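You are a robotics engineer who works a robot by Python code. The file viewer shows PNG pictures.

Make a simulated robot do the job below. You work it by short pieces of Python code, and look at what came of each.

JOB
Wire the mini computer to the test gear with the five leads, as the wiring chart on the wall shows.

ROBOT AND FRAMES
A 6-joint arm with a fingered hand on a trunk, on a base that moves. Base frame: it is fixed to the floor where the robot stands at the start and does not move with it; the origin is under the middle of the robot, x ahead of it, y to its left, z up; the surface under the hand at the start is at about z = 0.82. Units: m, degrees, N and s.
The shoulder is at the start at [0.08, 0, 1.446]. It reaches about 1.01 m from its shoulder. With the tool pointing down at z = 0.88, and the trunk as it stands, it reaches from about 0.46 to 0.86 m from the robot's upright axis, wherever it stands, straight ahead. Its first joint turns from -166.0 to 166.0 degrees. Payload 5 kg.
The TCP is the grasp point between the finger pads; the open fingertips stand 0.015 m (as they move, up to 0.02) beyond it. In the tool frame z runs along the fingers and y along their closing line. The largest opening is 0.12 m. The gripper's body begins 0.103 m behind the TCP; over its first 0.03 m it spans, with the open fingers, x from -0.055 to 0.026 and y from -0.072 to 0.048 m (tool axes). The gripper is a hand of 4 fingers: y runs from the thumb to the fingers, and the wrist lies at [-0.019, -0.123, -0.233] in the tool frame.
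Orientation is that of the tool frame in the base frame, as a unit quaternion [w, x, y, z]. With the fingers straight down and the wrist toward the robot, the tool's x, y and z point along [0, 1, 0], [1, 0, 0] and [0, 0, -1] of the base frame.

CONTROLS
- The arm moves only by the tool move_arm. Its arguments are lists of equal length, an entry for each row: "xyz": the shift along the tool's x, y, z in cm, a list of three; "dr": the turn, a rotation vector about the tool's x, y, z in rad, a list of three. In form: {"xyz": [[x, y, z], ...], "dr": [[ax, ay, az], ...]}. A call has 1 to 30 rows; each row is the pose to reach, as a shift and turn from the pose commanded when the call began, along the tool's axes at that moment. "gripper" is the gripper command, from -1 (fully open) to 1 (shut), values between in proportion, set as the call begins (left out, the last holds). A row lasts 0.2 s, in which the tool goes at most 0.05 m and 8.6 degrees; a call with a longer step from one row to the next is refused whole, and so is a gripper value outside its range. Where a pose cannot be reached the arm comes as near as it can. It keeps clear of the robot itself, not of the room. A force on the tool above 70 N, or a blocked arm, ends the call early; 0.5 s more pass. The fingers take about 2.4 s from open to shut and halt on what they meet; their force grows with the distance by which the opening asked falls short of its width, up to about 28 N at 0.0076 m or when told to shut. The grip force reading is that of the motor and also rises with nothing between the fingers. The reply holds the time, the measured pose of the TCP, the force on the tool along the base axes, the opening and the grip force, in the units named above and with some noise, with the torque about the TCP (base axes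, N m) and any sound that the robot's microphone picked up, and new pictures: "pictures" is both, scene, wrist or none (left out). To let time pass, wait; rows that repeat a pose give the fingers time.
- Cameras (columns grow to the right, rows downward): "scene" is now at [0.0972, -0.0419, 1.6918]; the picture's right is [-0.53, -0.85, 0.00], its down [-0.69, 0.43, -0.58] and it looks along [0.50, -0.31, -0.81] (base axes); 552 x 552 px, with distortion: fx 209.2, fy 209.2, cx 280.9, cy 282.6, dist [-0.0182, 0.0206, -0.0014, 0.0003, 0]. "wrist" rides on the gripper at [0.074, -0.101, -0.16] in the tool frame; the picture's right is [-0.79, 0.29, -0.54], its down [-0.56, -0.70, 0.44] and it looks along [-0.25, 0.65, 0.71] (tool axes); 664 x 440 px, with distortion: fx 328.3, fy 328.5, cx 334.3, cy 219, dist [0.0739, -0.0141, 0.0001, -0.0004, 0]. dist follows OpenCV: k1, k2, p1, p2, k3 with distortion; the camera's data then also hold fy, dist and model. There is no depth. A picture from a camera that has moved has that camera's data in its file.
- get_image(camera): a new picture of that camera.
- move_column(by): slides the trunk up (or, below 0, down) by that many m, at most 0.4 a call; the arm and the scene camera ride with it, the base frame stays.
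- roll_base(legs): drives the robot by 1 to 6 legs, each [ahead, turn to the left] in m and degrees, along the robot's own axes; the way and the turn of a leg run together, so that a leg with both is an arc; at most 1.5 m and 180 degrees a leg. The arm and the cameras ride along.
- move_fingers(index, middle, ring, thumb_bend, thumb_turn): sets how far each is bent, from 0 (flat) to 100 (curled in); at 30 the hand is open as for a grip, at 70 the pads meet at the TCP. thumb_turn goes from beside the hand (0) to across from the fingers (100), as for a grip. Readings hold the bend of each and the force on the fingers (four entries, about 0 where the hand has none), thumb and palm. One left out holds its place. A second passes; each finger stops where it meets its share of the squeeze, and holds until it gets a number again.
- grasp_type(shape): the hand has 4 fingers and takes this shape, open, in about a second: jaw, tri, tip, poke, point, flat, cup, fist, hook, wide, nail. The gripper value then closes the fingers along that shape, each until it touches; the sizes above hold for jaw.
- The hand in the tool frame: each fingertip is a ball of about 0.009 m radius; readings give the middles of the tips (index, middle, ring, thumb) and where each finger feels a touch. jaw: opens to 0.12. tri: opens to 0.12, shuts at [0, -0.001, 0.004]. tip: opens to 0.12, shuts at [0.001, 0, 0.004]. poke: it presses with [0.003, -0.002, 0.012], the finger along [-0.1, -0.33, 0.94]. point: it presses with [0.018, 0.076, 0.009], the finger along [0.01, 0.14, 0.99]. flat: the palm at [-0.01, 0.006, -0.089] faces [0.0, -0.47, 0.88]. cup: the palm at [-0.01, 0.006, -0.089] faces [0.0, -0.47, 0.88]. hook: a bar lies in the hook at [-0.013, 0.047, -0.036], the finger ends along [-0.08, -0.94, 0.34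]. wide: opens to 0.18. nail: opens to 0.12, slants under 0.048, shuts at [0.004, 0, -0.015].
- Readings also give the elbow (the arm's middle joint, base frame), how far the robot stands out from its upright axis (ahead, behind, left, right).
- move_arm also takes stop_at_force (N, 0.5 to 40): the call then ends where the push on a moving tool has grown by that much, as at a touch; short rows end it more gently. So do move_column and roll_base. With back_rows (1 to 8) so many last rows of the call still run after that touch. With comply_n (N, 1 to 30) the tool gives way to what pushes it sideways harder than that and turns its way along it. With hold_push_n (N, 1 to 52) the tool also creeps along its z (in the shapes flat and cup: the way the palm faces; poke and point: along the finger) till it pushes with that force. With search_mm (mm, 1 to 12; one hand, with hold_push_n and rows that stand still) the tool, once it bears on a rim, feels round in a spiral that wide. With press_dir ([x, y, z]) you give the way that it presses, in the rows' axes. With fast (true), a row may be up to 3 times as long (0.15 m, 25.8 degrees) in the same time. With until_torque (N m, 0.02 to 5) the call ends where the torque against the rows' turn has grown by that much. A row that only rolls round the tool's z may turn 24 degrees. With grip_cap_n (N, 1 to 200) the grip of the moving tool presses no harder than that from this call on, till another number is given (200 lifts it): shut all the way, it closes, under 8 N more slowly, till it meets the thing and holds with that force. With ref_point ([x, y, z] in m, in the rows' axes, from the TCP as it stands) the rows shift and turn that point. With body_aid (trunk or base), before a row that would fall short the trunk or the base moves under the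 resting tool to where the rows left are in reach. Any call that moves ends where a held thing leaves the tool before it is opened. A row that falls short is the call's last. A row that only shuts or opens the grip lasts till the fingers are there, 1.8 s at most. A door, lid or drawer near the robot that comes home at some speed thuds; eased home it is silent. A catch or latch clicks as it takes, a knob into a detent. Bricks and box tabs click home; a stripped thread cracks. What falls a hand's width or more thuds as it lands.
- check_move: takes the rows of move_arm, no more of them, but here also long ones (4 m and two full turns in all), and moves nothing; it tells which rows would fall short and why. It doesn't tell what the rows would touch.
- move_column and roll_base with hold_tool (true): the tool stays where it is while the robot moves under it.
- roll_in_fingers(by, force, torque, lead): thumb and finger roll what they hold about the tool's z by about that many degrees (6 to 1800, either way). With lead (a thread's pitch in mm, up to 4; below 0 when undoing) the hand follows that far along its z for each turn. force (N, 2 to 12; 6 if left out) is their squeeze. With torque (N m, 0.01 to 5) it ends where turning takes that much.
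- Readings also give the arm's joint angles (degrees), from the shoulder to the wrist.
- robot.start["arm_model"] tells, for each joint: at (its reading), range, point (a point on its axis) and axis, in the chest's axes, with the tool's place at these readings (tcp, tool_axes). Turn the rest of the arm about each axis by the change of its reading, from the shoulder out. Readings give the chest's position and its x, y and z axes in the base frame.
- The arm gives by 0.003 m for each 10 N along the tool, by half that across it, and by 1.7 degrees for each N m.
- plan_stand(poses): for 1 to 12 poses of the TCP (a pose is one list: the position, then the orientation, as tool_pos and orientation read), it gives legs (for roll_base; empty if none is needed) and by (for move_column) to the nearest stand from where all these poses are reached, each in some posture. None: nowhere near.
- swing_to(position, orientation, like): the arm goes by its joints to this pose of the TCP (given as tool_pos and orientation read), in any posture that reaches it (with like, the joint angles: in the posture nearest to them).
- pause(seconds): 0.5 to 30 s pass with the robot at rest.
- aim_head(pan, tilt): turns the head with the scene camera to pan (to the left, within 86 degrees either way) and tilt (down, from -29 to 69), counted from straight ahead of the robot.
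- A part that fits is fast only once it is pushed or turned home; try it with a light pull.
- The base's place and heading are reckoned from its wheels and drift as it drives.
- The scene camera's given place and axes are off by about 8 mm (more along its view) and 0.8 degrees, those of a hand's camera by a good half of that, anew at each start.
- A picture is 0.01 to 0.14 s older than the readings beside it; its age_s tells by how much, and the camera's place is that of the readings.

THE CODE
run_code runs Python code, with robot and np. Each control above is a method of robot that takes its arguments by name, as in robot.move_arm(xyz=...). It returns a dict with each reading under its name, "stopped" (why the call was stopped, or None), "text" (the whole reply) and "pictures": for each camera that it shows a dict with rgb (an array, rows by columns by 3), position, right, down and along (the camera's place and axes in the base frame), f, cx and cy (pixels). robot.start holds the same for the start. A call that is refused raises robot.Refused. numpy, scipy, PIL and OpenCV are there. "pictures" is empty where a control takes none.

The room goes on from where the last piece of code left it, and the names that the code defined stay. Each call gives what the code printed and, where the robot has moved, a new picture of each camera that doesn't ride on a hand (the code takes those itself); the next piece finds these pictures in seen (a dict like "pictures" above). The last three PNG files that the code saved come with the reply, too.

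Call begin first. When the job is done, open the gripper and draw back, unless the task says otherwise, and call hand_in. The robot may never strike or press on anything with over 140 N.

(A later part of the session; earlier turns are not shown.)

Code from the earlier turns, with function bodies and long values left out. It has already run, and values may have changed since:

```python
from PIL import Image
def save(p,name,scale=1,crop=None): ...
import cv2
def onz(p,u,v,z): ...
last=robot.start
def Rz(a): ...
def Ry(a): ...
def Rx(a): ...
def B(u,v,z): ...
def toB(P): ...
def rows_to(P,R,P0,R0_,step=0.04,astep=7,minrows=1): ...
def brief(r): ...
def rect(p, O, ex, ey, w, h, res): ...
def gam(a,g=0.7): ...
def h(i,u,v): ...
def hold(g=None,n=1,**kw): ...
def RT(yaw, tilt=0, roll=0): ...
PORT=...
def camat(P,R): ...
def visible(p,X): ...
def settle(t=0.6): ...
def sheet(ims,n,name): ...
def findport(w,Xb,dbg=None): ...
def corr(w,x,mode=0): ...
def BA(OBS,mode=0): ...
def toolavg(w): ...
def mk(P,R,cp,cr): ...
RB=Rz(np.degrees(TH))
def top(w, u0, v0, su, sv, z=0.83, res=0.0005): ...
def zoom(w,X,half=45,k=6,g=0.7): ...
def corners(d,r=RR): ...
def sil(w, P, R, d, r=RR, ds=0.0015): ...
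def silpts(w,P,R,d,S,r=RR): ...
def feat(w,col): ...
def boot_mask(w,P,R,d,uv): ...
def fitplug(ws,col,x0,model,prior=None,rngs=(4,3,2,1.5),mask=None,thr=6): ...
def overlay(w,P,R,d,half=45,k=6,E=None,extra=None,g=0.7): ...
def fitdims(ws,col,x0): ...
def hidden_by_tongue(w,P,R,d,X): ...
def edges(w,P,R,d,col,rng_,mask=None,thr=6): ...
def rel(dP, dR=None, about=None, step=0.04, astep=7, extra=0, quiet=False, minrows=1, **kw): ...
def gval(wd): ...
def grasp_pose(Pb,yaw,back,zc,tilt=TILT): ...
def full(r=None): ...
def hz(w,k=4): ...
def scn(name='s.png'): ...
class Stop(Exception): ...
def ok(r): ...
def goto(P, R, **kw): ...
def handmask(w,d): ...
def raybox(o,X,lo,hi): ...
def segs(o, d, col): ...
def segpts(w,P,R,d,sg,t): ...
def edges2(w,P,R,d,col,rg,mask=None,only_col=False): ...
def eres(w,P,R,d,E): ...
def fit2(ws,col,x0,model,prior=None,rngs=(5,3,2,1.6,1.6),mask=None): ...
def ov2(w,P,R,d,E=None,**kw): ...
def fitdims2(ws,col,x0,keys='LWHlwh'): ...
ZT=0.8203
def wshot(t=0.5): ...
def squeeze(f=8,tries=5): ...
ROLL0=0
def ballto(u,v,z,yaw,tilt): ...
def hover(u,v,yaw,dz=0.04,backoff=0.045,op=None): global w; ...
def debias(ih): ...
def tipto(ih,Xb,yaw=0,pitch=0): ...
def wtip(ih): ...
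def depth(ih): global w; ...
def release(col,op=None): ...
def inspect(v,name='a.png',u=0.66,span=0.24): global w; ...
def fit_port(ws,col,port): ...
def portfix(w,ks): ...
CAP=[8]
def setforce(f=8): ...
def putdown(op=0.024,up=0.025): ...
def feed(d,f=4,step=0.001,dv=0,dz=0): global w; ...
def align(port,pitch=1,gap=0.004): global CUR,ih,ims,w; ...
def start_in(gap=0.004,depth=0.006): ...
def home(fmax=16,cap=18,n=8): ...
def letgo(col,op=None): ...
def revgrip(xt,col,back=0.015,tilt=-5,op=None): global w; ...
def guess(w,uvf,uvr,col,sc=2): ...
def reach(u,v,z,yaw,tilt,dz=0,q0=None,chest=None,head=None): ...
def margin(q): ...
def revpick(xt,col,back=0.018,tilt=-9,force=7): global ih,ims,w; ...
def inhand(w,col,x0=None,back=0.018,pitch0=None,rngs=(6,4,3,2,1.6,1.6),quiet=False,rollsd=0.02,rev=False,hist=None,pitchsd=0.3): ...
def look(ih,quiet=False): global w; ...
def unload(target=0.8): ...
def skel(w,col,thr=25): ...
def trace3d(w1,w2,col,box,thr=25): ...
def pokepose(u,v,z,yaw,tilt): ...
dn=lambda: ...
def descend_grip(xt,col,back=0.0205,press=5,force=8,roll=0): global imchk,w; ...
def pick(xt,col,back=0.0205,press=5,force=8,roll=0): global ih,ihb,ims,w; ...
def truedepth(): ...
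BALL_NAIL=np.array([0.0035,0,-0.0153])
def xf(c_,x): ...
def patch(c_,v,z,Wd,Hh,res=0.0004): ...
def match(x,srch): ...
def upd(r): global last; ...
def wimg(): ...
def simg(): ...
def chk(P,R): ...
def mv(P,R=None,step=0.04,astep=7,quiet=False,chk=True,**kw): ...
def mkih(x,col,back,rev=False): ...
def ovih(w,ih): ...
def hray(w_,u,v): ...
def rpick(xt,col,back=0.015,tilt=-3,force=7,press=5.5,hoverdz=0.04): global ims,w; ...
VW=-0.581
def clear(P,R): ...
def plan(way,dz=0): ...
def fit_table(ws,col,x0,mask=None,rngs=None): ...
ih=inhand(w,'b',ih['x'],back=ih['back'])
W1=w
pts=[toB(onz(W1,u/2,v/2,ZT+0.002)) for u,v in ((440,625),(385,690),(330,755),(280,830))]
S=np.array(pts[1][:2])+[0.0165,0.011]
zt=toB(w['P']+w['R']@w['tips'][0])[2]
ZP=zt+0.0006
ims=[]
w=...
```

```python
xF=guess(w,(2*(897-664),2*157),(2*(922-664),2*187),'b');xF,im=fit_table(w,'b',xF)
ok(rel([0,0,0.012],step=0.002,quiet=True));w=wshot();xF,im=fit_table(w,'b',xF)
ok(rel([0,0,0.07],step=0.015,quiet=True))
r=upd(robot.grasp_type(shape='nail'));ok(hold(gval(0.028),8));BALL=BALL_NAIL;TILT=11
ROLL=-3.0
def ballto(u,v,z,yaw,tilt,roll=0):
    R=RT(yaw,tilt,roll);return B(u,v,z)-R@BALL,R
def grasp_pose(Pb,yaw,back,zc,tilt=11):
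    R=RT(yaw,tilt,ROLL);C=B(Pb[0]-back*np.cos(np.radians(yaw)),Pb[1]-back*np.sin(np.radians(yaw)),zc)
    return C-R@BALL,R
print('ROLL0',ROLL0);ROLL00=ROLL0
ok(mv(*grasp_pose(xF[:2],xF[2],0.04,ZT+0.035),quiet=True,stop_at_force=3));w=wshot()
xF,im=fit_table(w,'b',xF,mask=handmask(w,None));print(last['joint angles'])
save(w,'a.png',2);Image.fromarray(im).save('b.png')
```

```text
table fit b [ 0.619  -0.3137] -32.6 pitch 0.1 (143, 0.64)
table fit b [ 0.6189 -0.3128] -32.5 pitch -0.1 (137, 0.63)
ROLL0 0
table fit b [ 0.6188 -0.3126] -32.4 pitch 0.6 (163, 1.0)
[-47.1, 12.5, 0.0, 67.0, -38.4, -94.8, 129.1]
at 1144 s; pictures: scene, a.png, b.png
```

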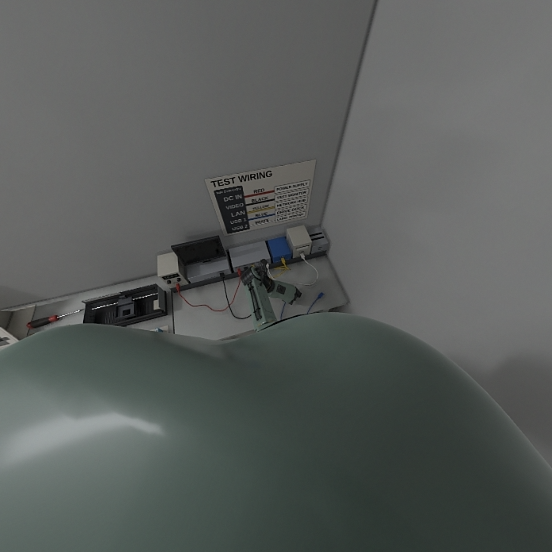

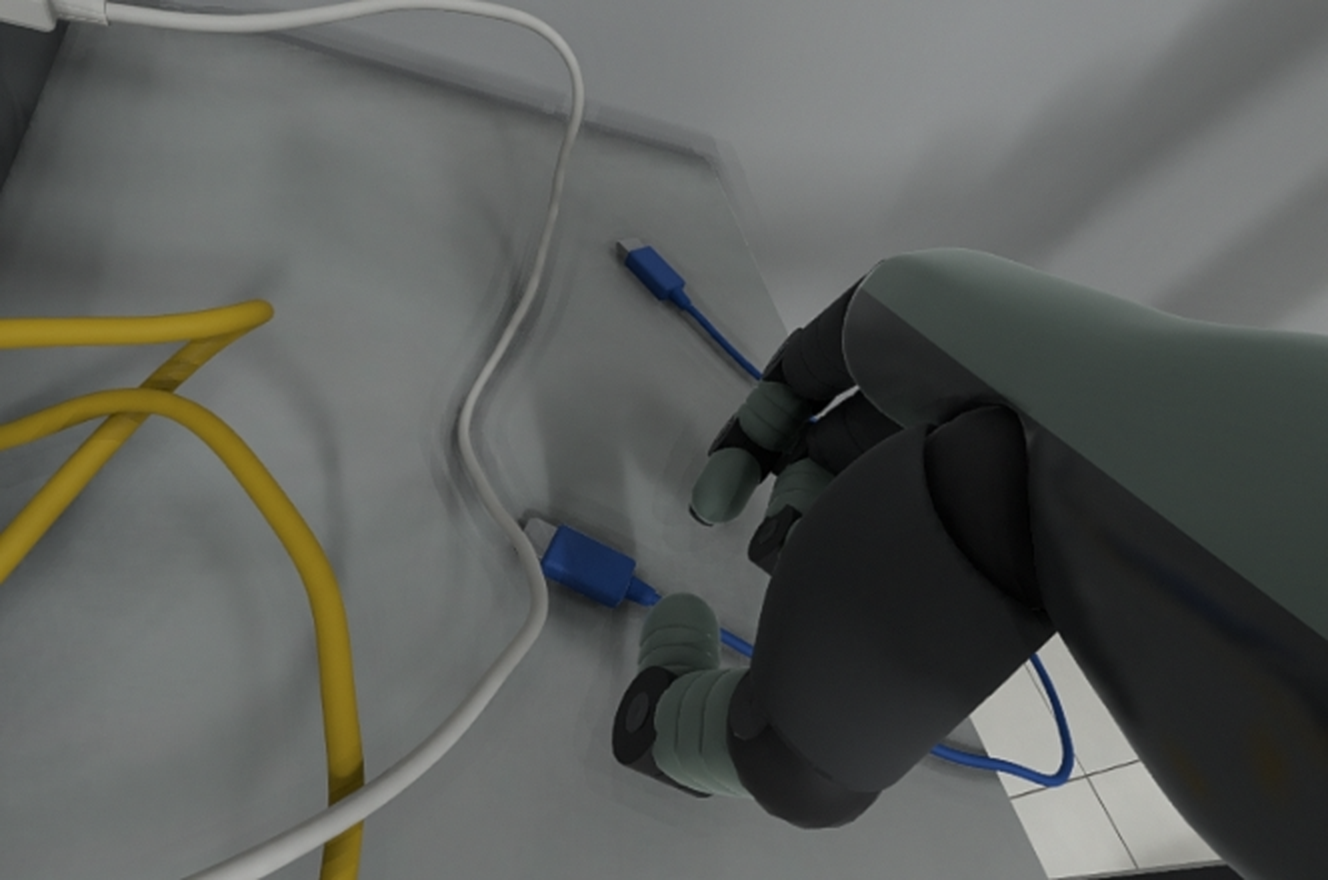

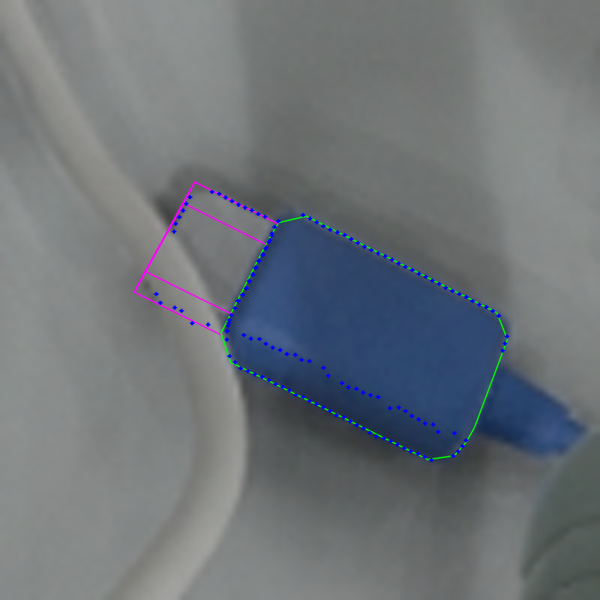

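```python
ROLL0=np.radians(-ROLL)
ims=[]
try:
    pick(xF,'b',back=0.021,press=5.5,force=7)
finally:
    sheet([cv2.resize(i,(600,600)) for i in ims+[hz(w)]],2,'a.png')
```

```text
table fit b [ 0.6192 -0.3123] -32.5 pitch 0.4 (88, 1.61)
{'mean force': [0.05, -0.84, 7.33], 'wrist_torque': [0.16, -0.16, 0.0], 'gripper_width': 0.0283, 'finger_force': 0.0, 'bend': [71.0, 93.0, 95.0, 48.0, 100.0], 'finger forces': [0.1, 0.0, 0.0, 0.0, 7.9, 0.1], 'touch': [None, None, None, [-0.003, -0.0254, -0.0074]]} tips [0.004, 0.0229, -0.0145] [0.0025, -0.0228, -0.0163]
ball at [ 0.6027 -0.2996  0.8315]
{'mean force': [1.37, 0.22, 3.73], 'wrist_torque': [0.06, -0.03, 0.01], 'gripper_width': 0.0107, 'finger_force': 6.7, 'bend': [74.0, 100.0, 100.0, 48.0, 100.0], 'finger forces': [6.4, 0.0, 0.0, 0.0, 9.0, 0.0], 'touch': [[0.0044, 0.0056, -0.0129], None, None, [0.0006, -0.0129, -0.0118]]} tips [0.0049, 0.0133, -0.015] [0.0035, -0.0175, -0.017]
in hand [ 2.5 -2.2 -9.1] ypr [ -1.1 -13.5   2.5] e 2.6 sc 0.001 sd [0.7 1.1 1.1] (81, 1.42) | world mid [ 0.6031 -0.2986  0.8241] tip [ 0.6287 -0.3157  0.8227] ypr [-33.7  -2.6  -0.9]
   on bench: debiased tip z 0.8227 should be 0.8245
cap 15.9 force 7.3
in hand [ 2.9 -3.  -8.7] ypr [  1.9 -10.1   4. ] e 2.1 sc -0.008 sd [0.6 1.  1.2] (79, 1.77) | world mid [ 0.6027 -0.2989  0.8333] tip [ 0.6292 -0.3145  0.8337] ypr [-30.5   0.7   0.5]
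{'mean force': [0.15, -0.15, 0.07], 'wrist_torque': [-0.03, -0.01, 0.06], 'gripper_width': 0.0086, 'finger_force': 7.5, 'bend': [74.0, 100.0, 100.0, 48.0, 100.0], 'finger forces': [6.3, 0.0, 0.0, 0.0, 6.2, 0.0], 'touch': [[0.0036, 0.0062, -0.0115], None, None, [0.0023, -0.0102, -0.0131]]} tips [0.0046, 0.012, -0.0141] [0.0035, -0.0175, -0.017]
at 1157 s; pictures: scene, a.png
```

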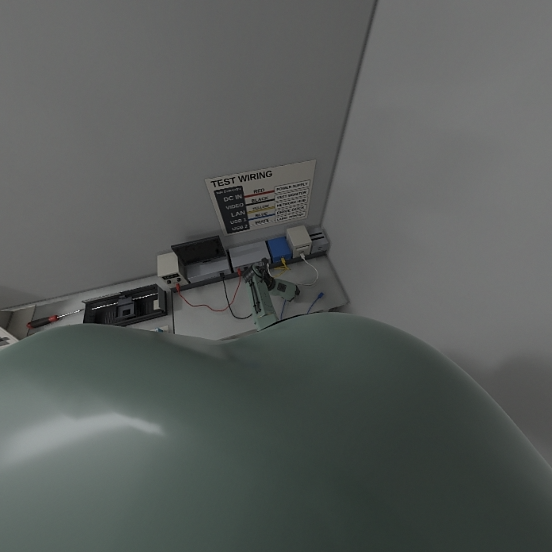

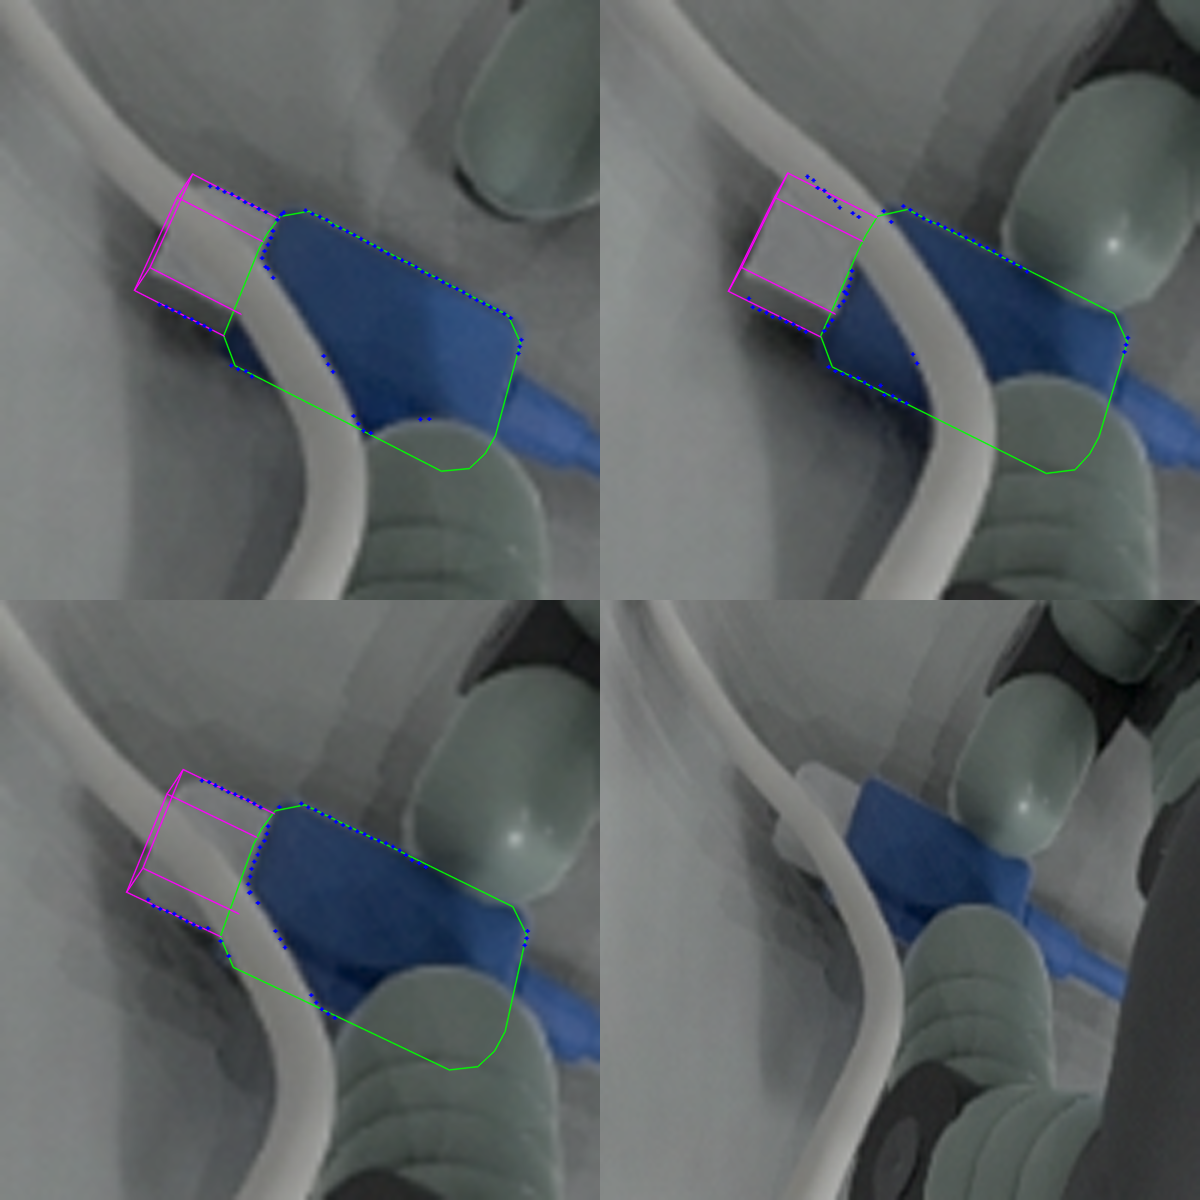

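```python
ok(rel(B(-0.022,0.012,0.003),step=0.005,quiet=True));ih=look(ih);ims=[ih['im']]
way=[(0.575,-0.30,0.88,-32,11,ROLL),(0.60,-0.36,0.92,-25,11,ROLL),(0.63,-0.43,0.925,-18,11,ROLL),(0.665,-0.48,0.925,-10,11,ROLL)]
plan(way+[(0.737,-0.5185,0.902,-6,11,ROLL)])
for a in way:
    ok(mv(*ballto(*a),step=0.012,astep=3,quiet=True,stop_at_force=4));ih=look(ih);print(last['finger forces'],toB(last['mean force']).round(1));ims.append(ih['im'])
print(portfix(w,['dock']))
sheet(ims,3,'a.png');save(w,'b.png',2);s=scn()
```

```text
in hand [ 2.7 -2.9 -8.5] ypr [  1.1 -12.    2.8] e 2.1 sc -0.004 sd [0.4 0.8 1. ] (95, 0.54) | world mid [ 0.5807 -0.2867  0.8359] tip [ 0.607  -0.3028  0.8352] ypr [-31.5  -1.2  -0.6]
(0.575, -0.3, 0.88, -32, 11, -3.0) [-46.  10.   0.  75. -39. -98. 124.] 0.0 (109, 'box2/1')
(0.6, -0.36, 0.92, -25, 11, -3.0) [-38.  10.   0.  81. -41. -94. 109.] 0.0 (122, 'box0/1')
(0.63, -0.43, 0.925, -18, 11, -3.0) [-30.  14.   0.  76. -41. -83.  98.] 0.0 (86, 'box0/1')
(0.665, -0.48, 0.925, -10, 11, -3.0) [-25.  19.   0.  69. -39. -73.  89.] 0.0 (40, 'wall/0')
(0.737, -0.5185, 0.902, -6, 11, -3.0) [-23.  36.   0.  38. -42. -58.  95.] 0.0 (1, 'wall/0')
in hand [ 2.7 -3.  -8.8] ypr [  0.9 -12.4   3.7] e 2.1 sc 0.003 sd [0.4 0.8 1.2] (81, 0.49) | world mid [ 0.5777 -0.2987  0.8748] tip [ 0.604  -0.3146  0.8739] ypr [-31.2  -1.8   0.8]
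[6.2, 0.0, 0.0, 0.1, 5.9, 0.1] [-0.1 -0.  -0. ]
in hand [ 3.3 -3.1 -8.9] ypr [ -1.2 -11.1   3.9] e 1.8 sc 0.008 sd [0.4 0.8 1.2] (84, 0.56) | world mid [ 0.6021 -0.3585  0.9137] tip [ 0.6298 -0.372   0.9138] ypr [-25.9   0.1   1. ]
[6.6, 0.0, 0.0, 0.0, 6.3, 0.0] [-0.   0.4 -0.5]
in hand [ 2.9 -2.9 -8.6] ypr [ -0.2 -11.8   3.4] e 1.5 sc 0.012 sd [0.4 0.8 1.1] (89, 0.62) | world mid [ 0.6321 -0.4262  0.9168] tip [ 0.6614 -0.4358  0.9164] ypr [-18.1  -0.7   0.5]
[6.5, 0.0, 0.1, 0.0, 6.3, 0.1] [-0.1  0.2  0.4]
in hand [ 3.  -2.9 -8.4] ypr [  0.2 -10.6   3.6] e 1.1 sc 0.01 sd [0.4 0.7 1.1] (99, 0.45) | world mid [ 0.667  -0.4779  0.9198] tip [ 0.6973 -0.4832  0.92  ] ypr [-9.9  0.3  0.5]
[6.5, 0.0, 0.0, 0.0, 6.2, 0.0] [ 0.5 -0.1 -0.4]
{}
at 1173 s; pictures: scene, a.png, b.png, s.png
```

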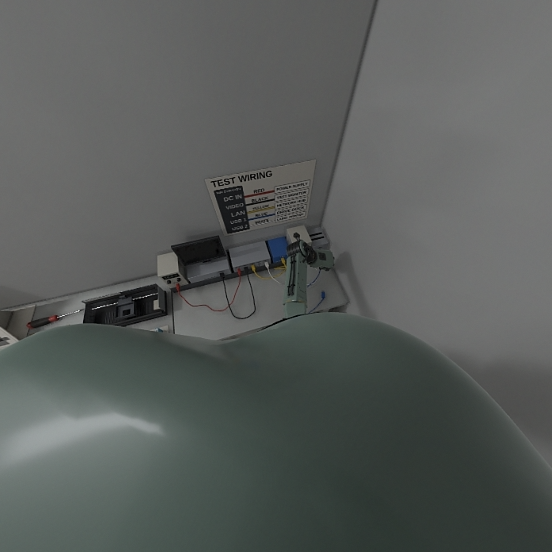

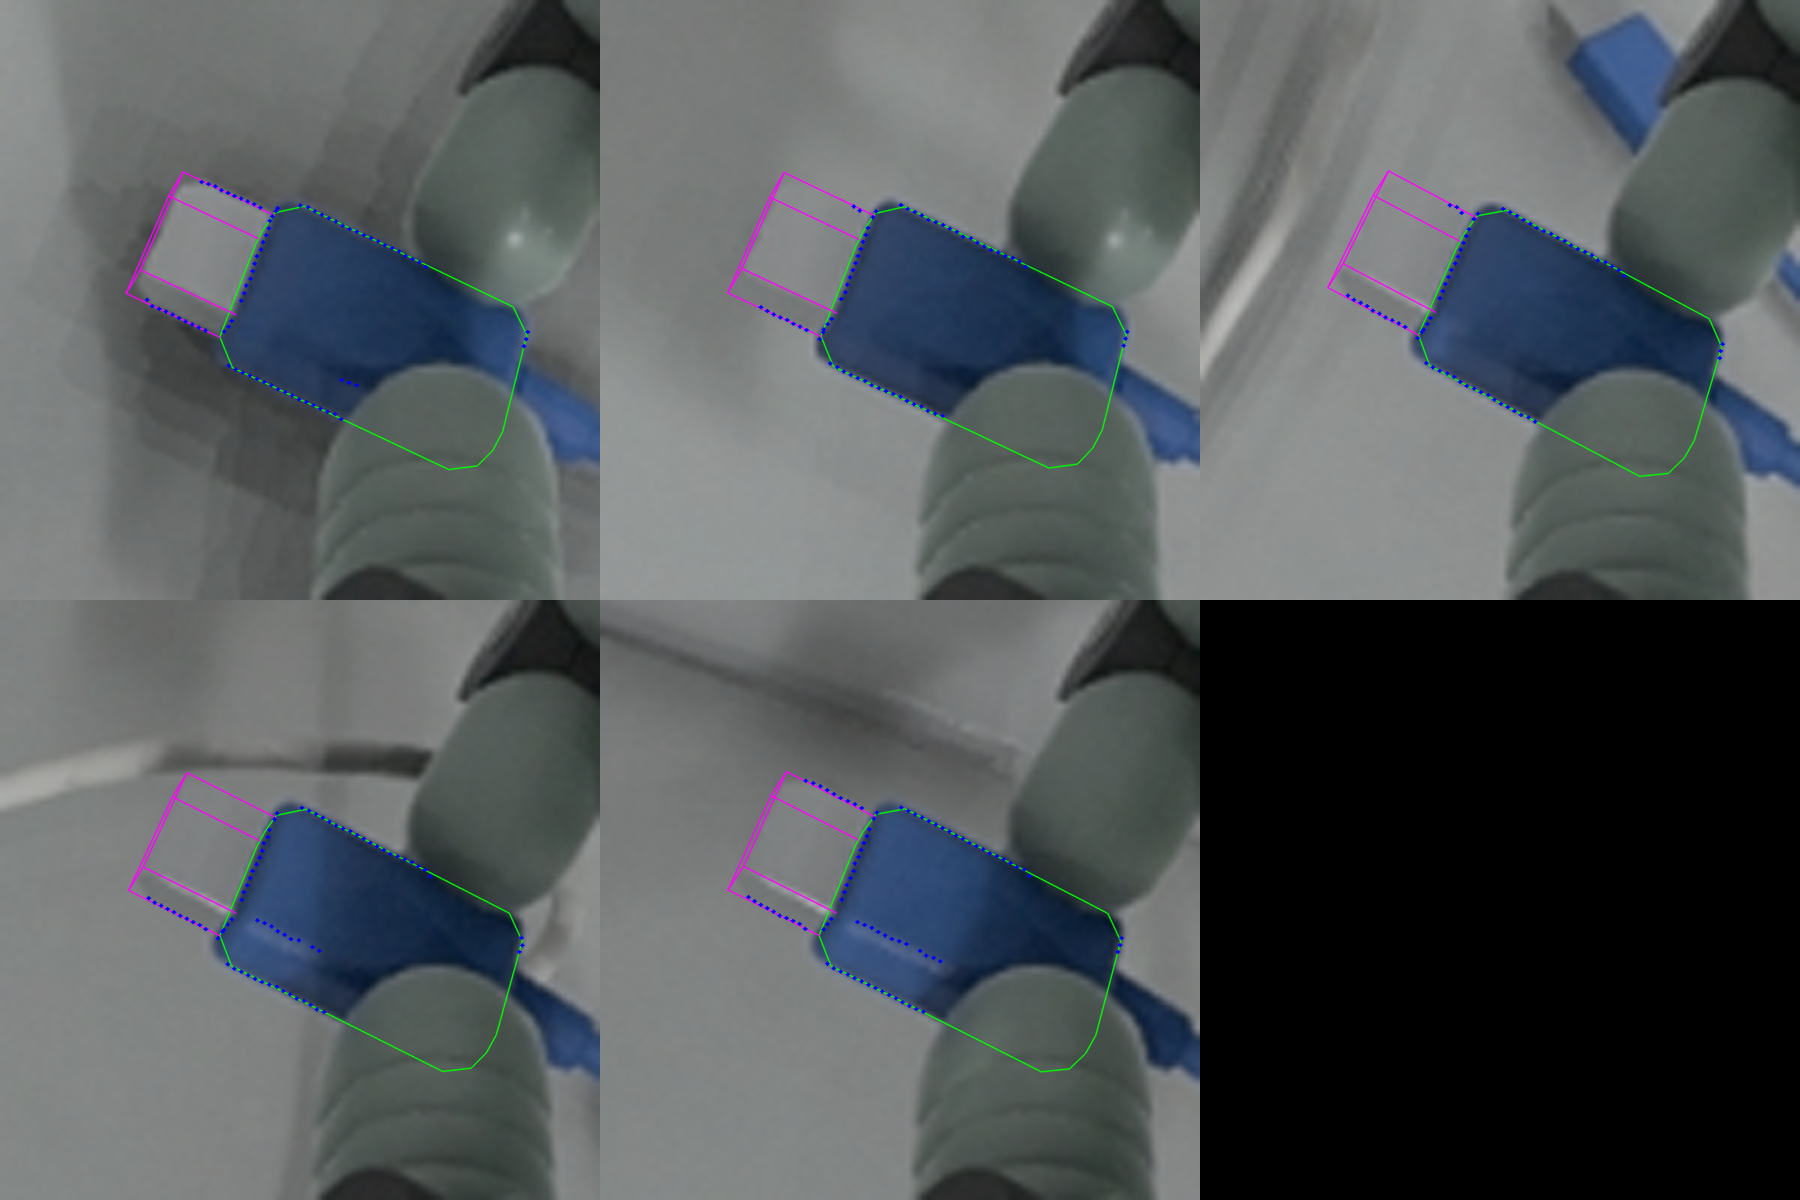

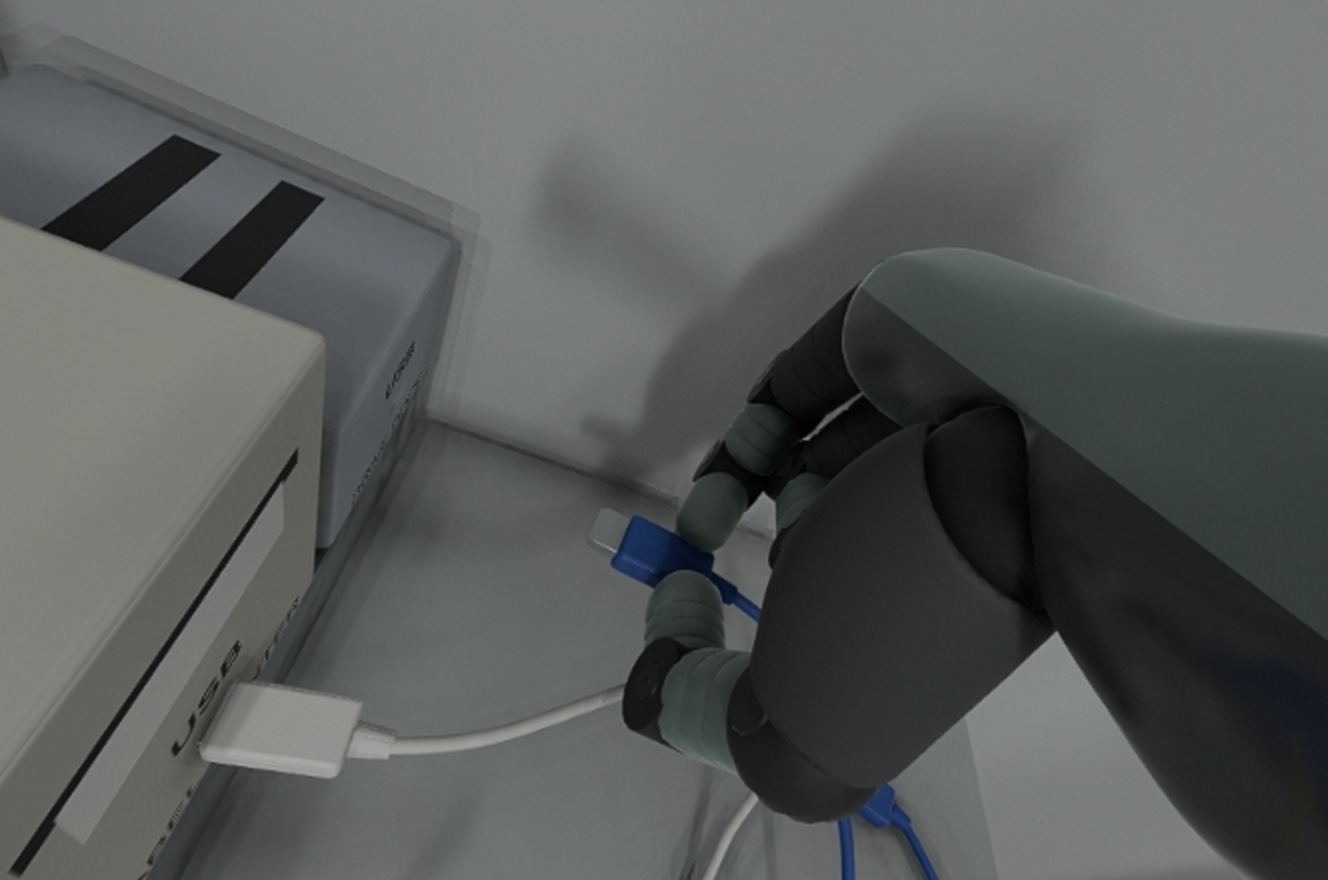

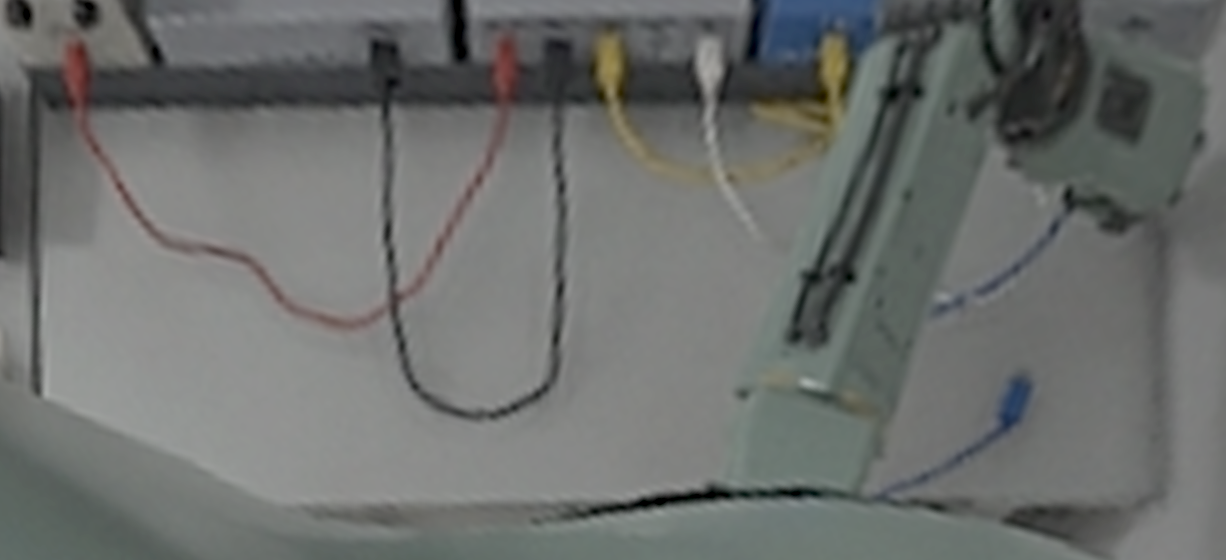

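```python
def tipto(ih,Xb,yaw=0,pitch=0,roll=0):
    ih=debias(ih);R=RB@Rz(yaw)@Ry(-pitch)@Rx(roll)@ih['R'].T
    return B(*Xb)-R@ih['tip'],R
PORT['dock']=np.array([0.7626,-0.5195,0.895]);CUR='dock';X=PORT[CUR]
r=ok(upd(robot.move_column(by=-0.05,hold_tool=True)));ih=look(ih)
YW=-5;ax=np.array([np.cos(np.radians(YW)),np.sin(np.radians(YW)),0])
def knuckle(P,R): return toB(P+R@np.array([0.0038,0.0625,-0.0443]))[1]-VW
P,R=tipto(ih,X+ax*0.005,YW,0.5,-1.5);print('knuckle gap',knuckle(P,R),clear(P,R))
ok(goto(*tipto(ih,X-ax*0.03+[0,0.006,0.006],YW,0.5,-1.5),step=0.008,astep=2,stop_at_force=3,quiet=True));ih=look(ih);ims=[cv2.resize(ih['im'],(600,520))]
r=goto(*tipto(ih,X-ax*0.012+[0,0.001,0],YW,0.5,-1.5),step=0.004,stop_at_force=2,quiet=True);ih=look(ih);ims.append(cv2.resize(ih['im'],(600,520)));print(r['stopped'],knuckle(w['P'],w['R']));full()
print(((wtip(ih)-X)*1000).round(1))
sheet(ims,2,'a.png');save(w,'b.png',2);s=scn()
```

```text
in hand [ 2.9 -2.8 -8. ] ypr [ -0.1 -10.4   3.4] e 0.8 sc 0.009 sd [0.4 0.7 1.1] (99, 0.53) | world mid [ 0.6669 -0.4779  0.9192] tip [ 0.6973 -0.4834  0.9195] ypr [-10.2   0.6   0.3]
knuckle gap 0.0025126219640851932 (1, 'wall/0')
in hand [ 2.9 -2.7 -8. ] ypr [  0.2 -10.4   3.9] e 0.8 sc 0.004 sd [0.4 0.7 1.2] (90, 0.48) | world mid [ 0.7012 -0.5085  0.8996] tip [ 0.7319 -0.511   0.8997] ypr [-4.7  0.2 -0.9]
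in hand [ 2.9 -2.7 -8. ] ypr [  0.6 -10.2   4. ] e 0.8 sc 0.002 sd [0.4 0.7 1.2] (86, 0.6) | world mid [ 0.7206 -0.515   0.896 ] tip [ 0.7513 -0.5175  0.8965] ypr [-4.6  0.9 -1.4]
None 0.005242836485253699
{'mean force': [-0.62, 0.25, 0.05], 'wrist_torque': [-0.03, 0.02, -0.02], 'gripper_width': 0.0079, 'finger_force': 7.3, 'bend': [74.0, 100.0, 100.0, 48.0, 100.0], 'finger forces': [6.4, 0.0, 0.0, 0.0, 6.2, 0.1], 'touch': [[0.0036, 0.006, -0.0126], None, None, [0.0027, -0.01, -0.0127]]} tips [0.0046, 0.012, -0.0141] [0.0042, -0.0168, -0.0158]
[-11.3   2.    1.5]
at 1180 s; pictures: scene, a.png, b.png, s.png
```

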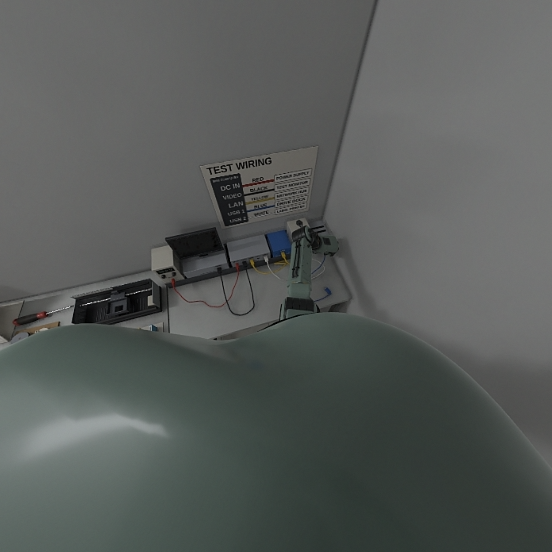

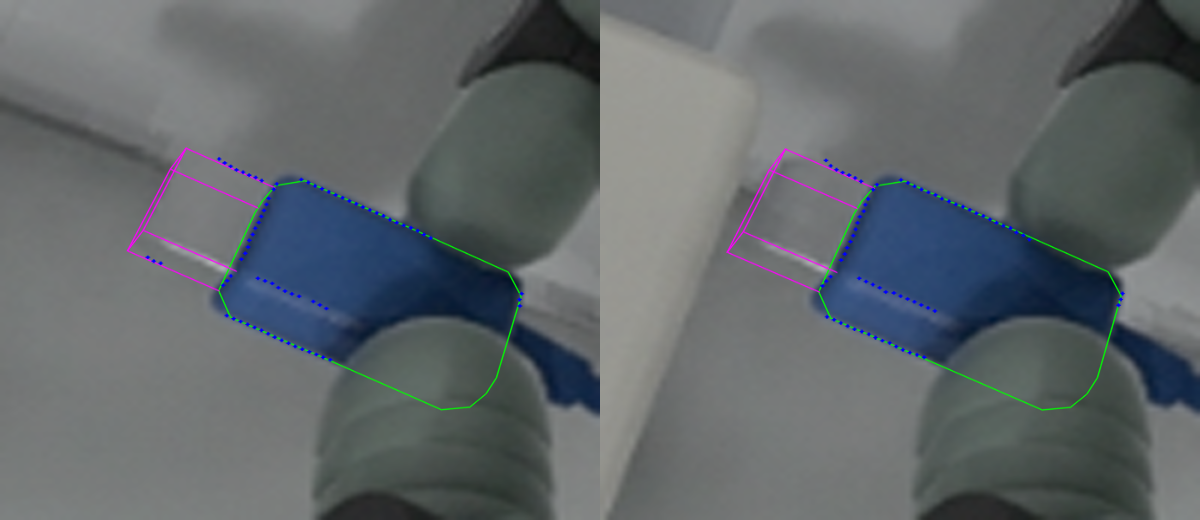

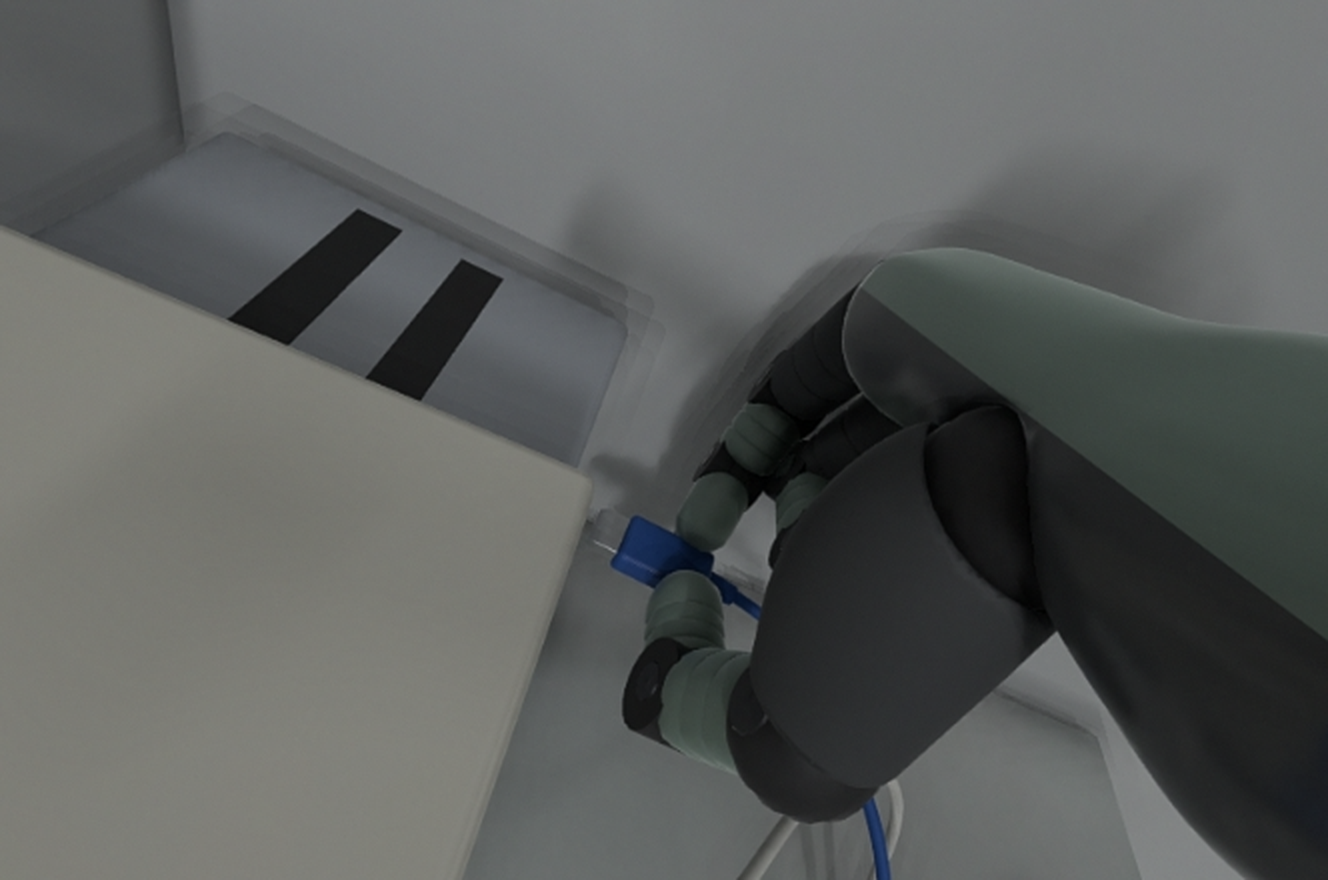

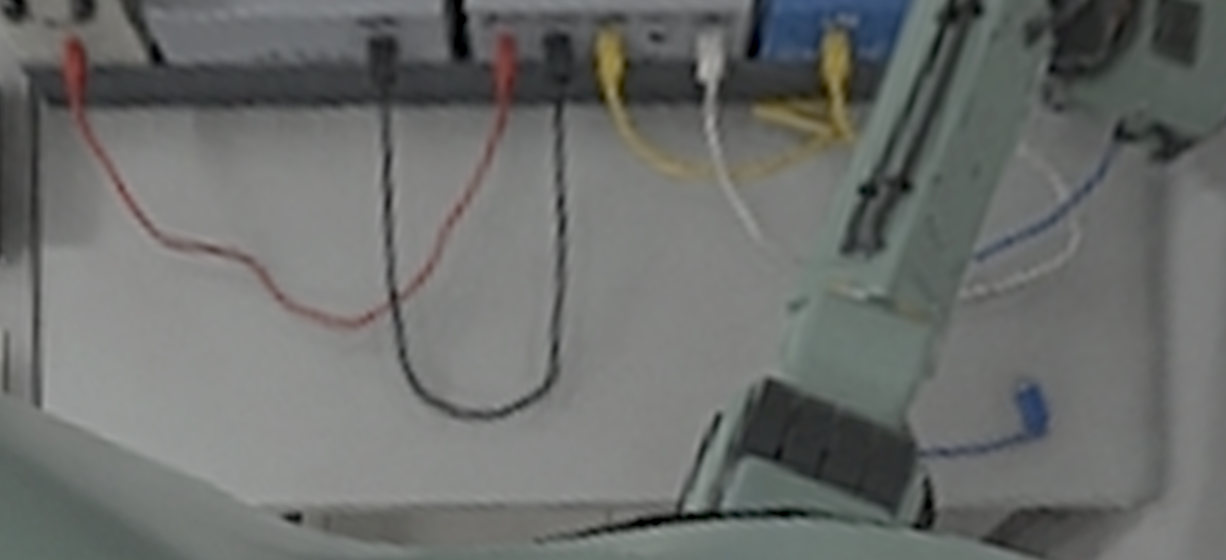

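```python
hold(1.0,2,grip_cap_n=14);CAP[0]=14
r=goto(*tipto(ih,X-ax*0.004+[0,0.0002,0.0002],YW,0.5,-1.5),step=0.003,stop_at_force=2,quiet=True);w=wshot();print(r['stopped'],knuckle(w['P'],w['R']),((wtip(ih)-X)*1000).round(1));full()
e=X-ax*0.004+[0,0.0002,0.0002]-wtip(ih)
if np.abs(e[1:]).max()>0.0007:
    rel(B(0,e[1]*.7,e[2]*.7),quiet=True);w=wshot();print('tip err',((wtip(ih)-X)*1000).round(1))
ims=[ovih(w,ih)]
r=feed(0.004,3,dv=-0.0003);ims.append(ovih(w,ih));print(last.get('touch'))
for i in range(2):
    if r['stopped'] or r['F'][0]<-3.5: break
    r=feed(0.002,3.5,dv=-0.00015);ims.append(ovih(w,ih));print(last.get('touch'))
sheet(ims,2,'a.png')
```

```text
None 0.004418258325603275 [-4.7  1.  -0.4]
{'mean force': [0.11, -0.49, -0.57], 'wrist_torque': [0.01, -0.01, -0.01], 'gripper_width': 0.0079, 'finger_force': 6.7, 'bend': [74.0, 100.0, 100.0, 48.0, 100.0], 'finger forces': [6.3, 0.0, 0.0, 0.0, 6.2, 0.0], 'touch': [[0.0039, 0.0063, -0.0119], None, None, [0.0033, -0.0099, -0.013]]} tips [0.0046, 0.012, -0.0141] [0.0042, -0.0168, -0.0158]
feed 4.0 F [ 0.2  0.4 -0. ] T [-0.03 -0.01  0.  ] ff [6.4, 0.1, 0.1, 0.0, 6.2, 0.0] tip [-0.9  1.3 -0.8] []
[[0.0041, 0.0065, -0.0113], None, None, [0.0027, -0.0106, -0.0127]]
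feed 2.0 F [-1.6 -0.1 -0.3] T [ 0.03 -0.02  0.02] ff [6.5, 0.0, 0.1, 0.1, 6.1, 0.0] tip [2.9 0.4 0.2] []
[[0.0041, 0.0062, -0.012], None, None, [0.0016, -0.0099, -0.0127]]
feed 2.0 F [-3.1 -1.   0.2] T [ 0.04 -0.04 -0.03] ff [12.4, 0.1, 0.1, 0.0, 11.3, 0.0] tip [2.8 0.6 0.2] []
[[0.0028, 0.0067, -0.0098], None, None, [-0.0005, -0.0103, -0.0111]]
at 1187 s; pictures: scene, a.png
```

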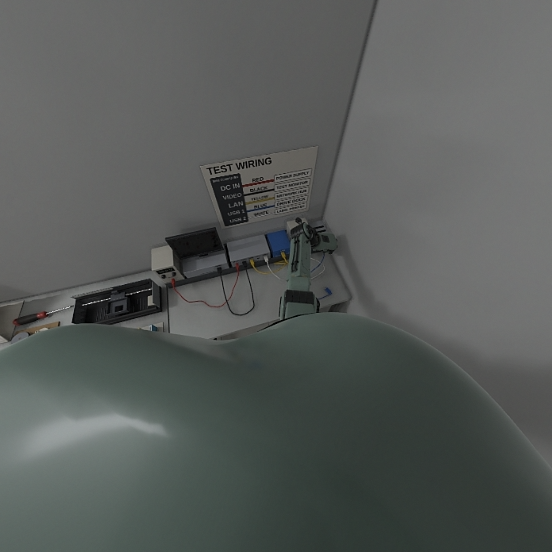

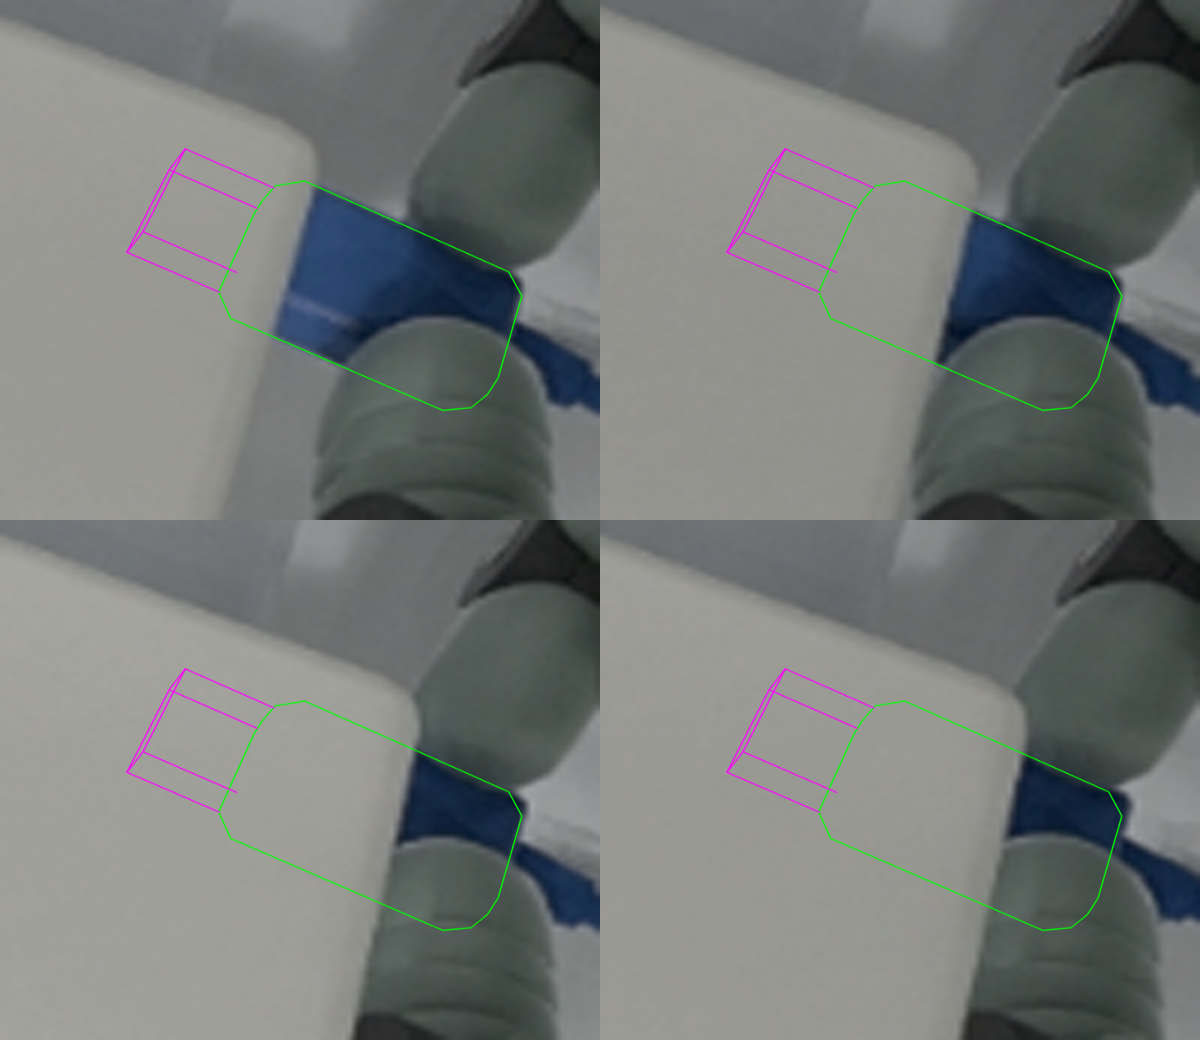

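```python
ims=[]
for i in range(3):
    r=feed(0.0018,4,dv=-0.0006 if i==0 else -0.0001);ims.append(ovih(w,ih));print(last.get('touch'),round(knuckle(w['P'],w['R'])*1000,1))
    if r['stopped'] or r['F'][0]<-7.3 or (wtip(ih)-X)[0]>0.0068: break
full();sheet(ims,3,'a.png')
```

```text
feed 1.8 F [-5.7 -1.1  0.4] T [ 0.01 -0.09  0.  ] ff [12.6, 0.0, 0.0, 0.1, 11.2, 0.1] tip [ 3.  -0.8 -0.5] []
[[0.0027, 0.0058, -0.0108], None, None, [0.0001, -0.0088, -0.0115]] 2.8
feed 1.8 F [-7.6 -1.9  0.9] T [ 0.02 -0.09  0.03] ff [13.3, 0.0, 0.1, 0.0, 12.8, 0.0] tip [ 4.1 -0.  -0.2] []
[[0.001, 0.0063, -0.0085], None, None, [-0.0004, -0.0101, -0.0098]] 3.5
{'mean force': [-7.81, 1.04, 0.91], 'wrist_torque': [-0.01, -0.09, 0.03], 'gripper_width': 0.0082, 'finger_force': 13.9, 'bend': [74.0, 100.0, 100.0, 48.0, 100.0], 'finger forces': [13.3, 0.0, 0.1, 0.0, 12.8, 0.0], 'touch': [[0.001, 0.0063, -0.0085], None, None, [-0.0004, -0.0101, -0.0098]]} tips [0.0051, 0.013, -0.0135] [0.0031, -0.0175, -0.017]
at 1190 s; pictures: scene, a.png
```

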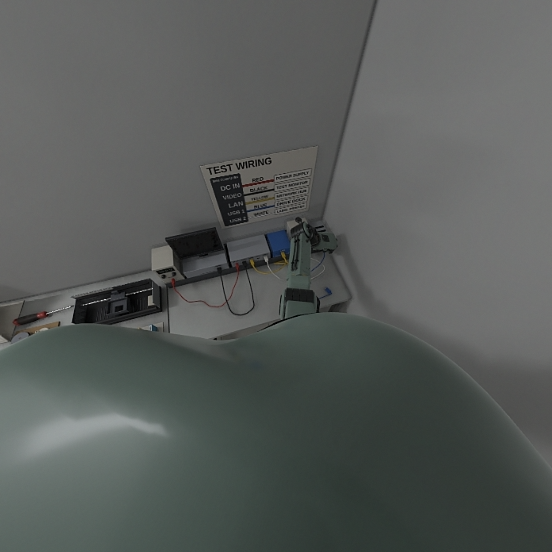

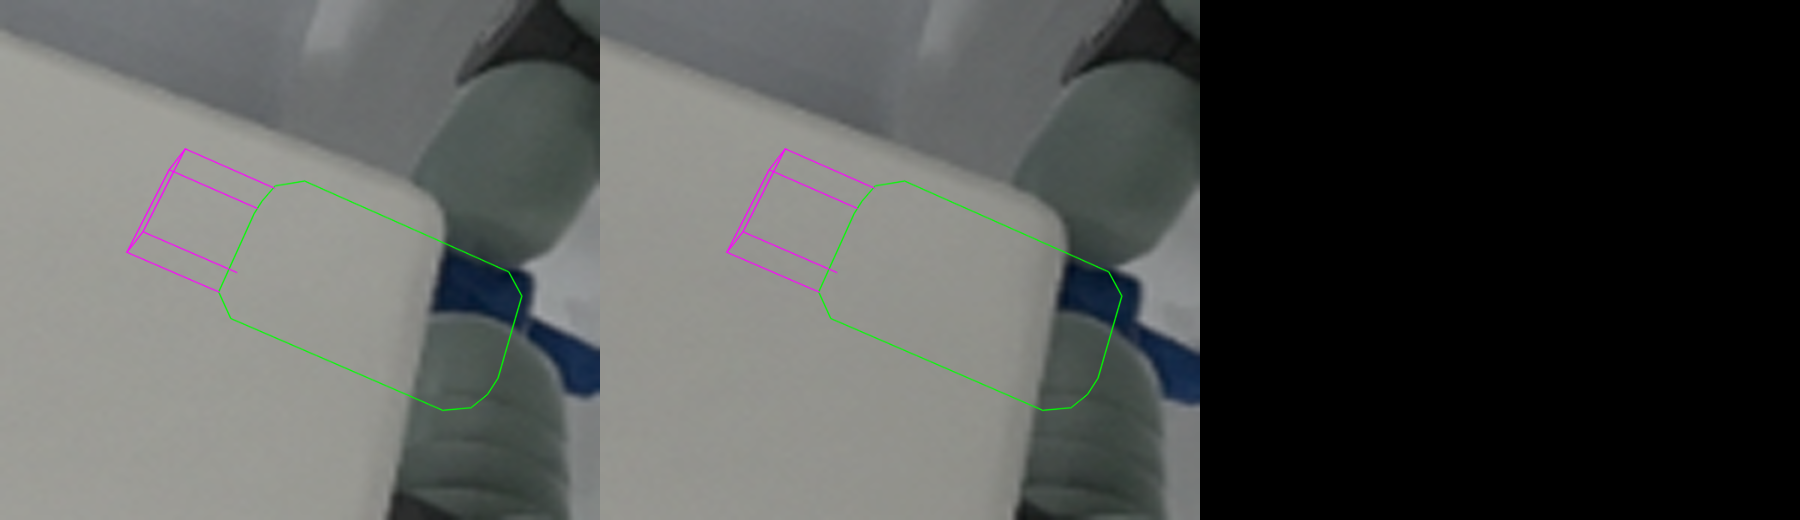

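```python
r=feed(-0.002,20)
T=B(*(X+[0.001,0,0]))
r=rel([0,0,0],dR=Rz(2.5),about=T,astep=1,quiet=True);w=wshot();print(toB(last['mean force']).round(1),last['finger forces'],last.get('touch'),round(knuckle(w['P'],w['R'])*1000,1),((wtip(ih)-X)*1000).round(1))
ims=[ovih(w,ih)]
for i in range(2):
    r=feed(0.0018,4,dv=-0.0002);ims.append(ovih(w,ih));print(last.get('touch'),round(knuckle(w['P'],w['R'])*1000,1))
    if r['stopped'] or r['F'][0]<-8 or (wtip(ih)-X)[0]>0.0075: break
full();sheet(ims,3,'a.png')
```

```text
feed -2.0 F [-5.   0.1  1. ] T [ 0.03 -0.12  0.07] ff [12.6, 0.1, 0.0, 0.1, 13.7, 0.0] tip [ 3.8  0.2 -0.3] []
[-4.4  0.4  0.4] [12.2, 0.1, 0.1, 0.0, 13.2, 0.0] [[0.0012, 0.0057, -0.0079], None, None, [0.0007, -0.0102, -0.0106]] 2.2 [ 4.2  0.6 -0.3]
feed 1.8 F [-5.8  0.4  0.4] T [-0.01 -0.06  0.06] ff [11.9, 0.0, 0.0, 0.1, 13.2, 0.1] tip [ 5.6 -0.1  0.5] []
[[0.0008, 0.0061, -0.0083], None, None, [0.001, -0.0098, -0.0084]] 1.6
feed 1.8 F [-6.3 -0.9  0.4] T [-0.01 -0.06  0.03] ff [12.7, 0.0, 0.1, 0.0, 12.6, 0.1] tip [ 7.9 -0.7 -0.4] []
[[-0.0002, 0.0056, -0.0065], None, None, [-0.0004, -0.0093, -0.0088]] 0.9
{'mean force': [-6.17, 1.48, 0.41], 'wrist_torque': [-0.03, -0.05, 0.03], 'gripper_width': 0.0088, 'finger_force': 14.1, 'bend': [74.0, 100.0, 100.0, 48.0, 100.0], 'finger forces': [12.7, 0.0, 0.1, 0.0, 12.6, 0.1], 'touch': [[-0.0002, 0.0056, -0.0065], None, None, [-0.0004, -0.0093, -0.0088]]} tips [0.0048, 0.012, -0.0147] [0.0044, -0.0168, -0.0173]
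at 1195 s; pictures: scene, a.png
```

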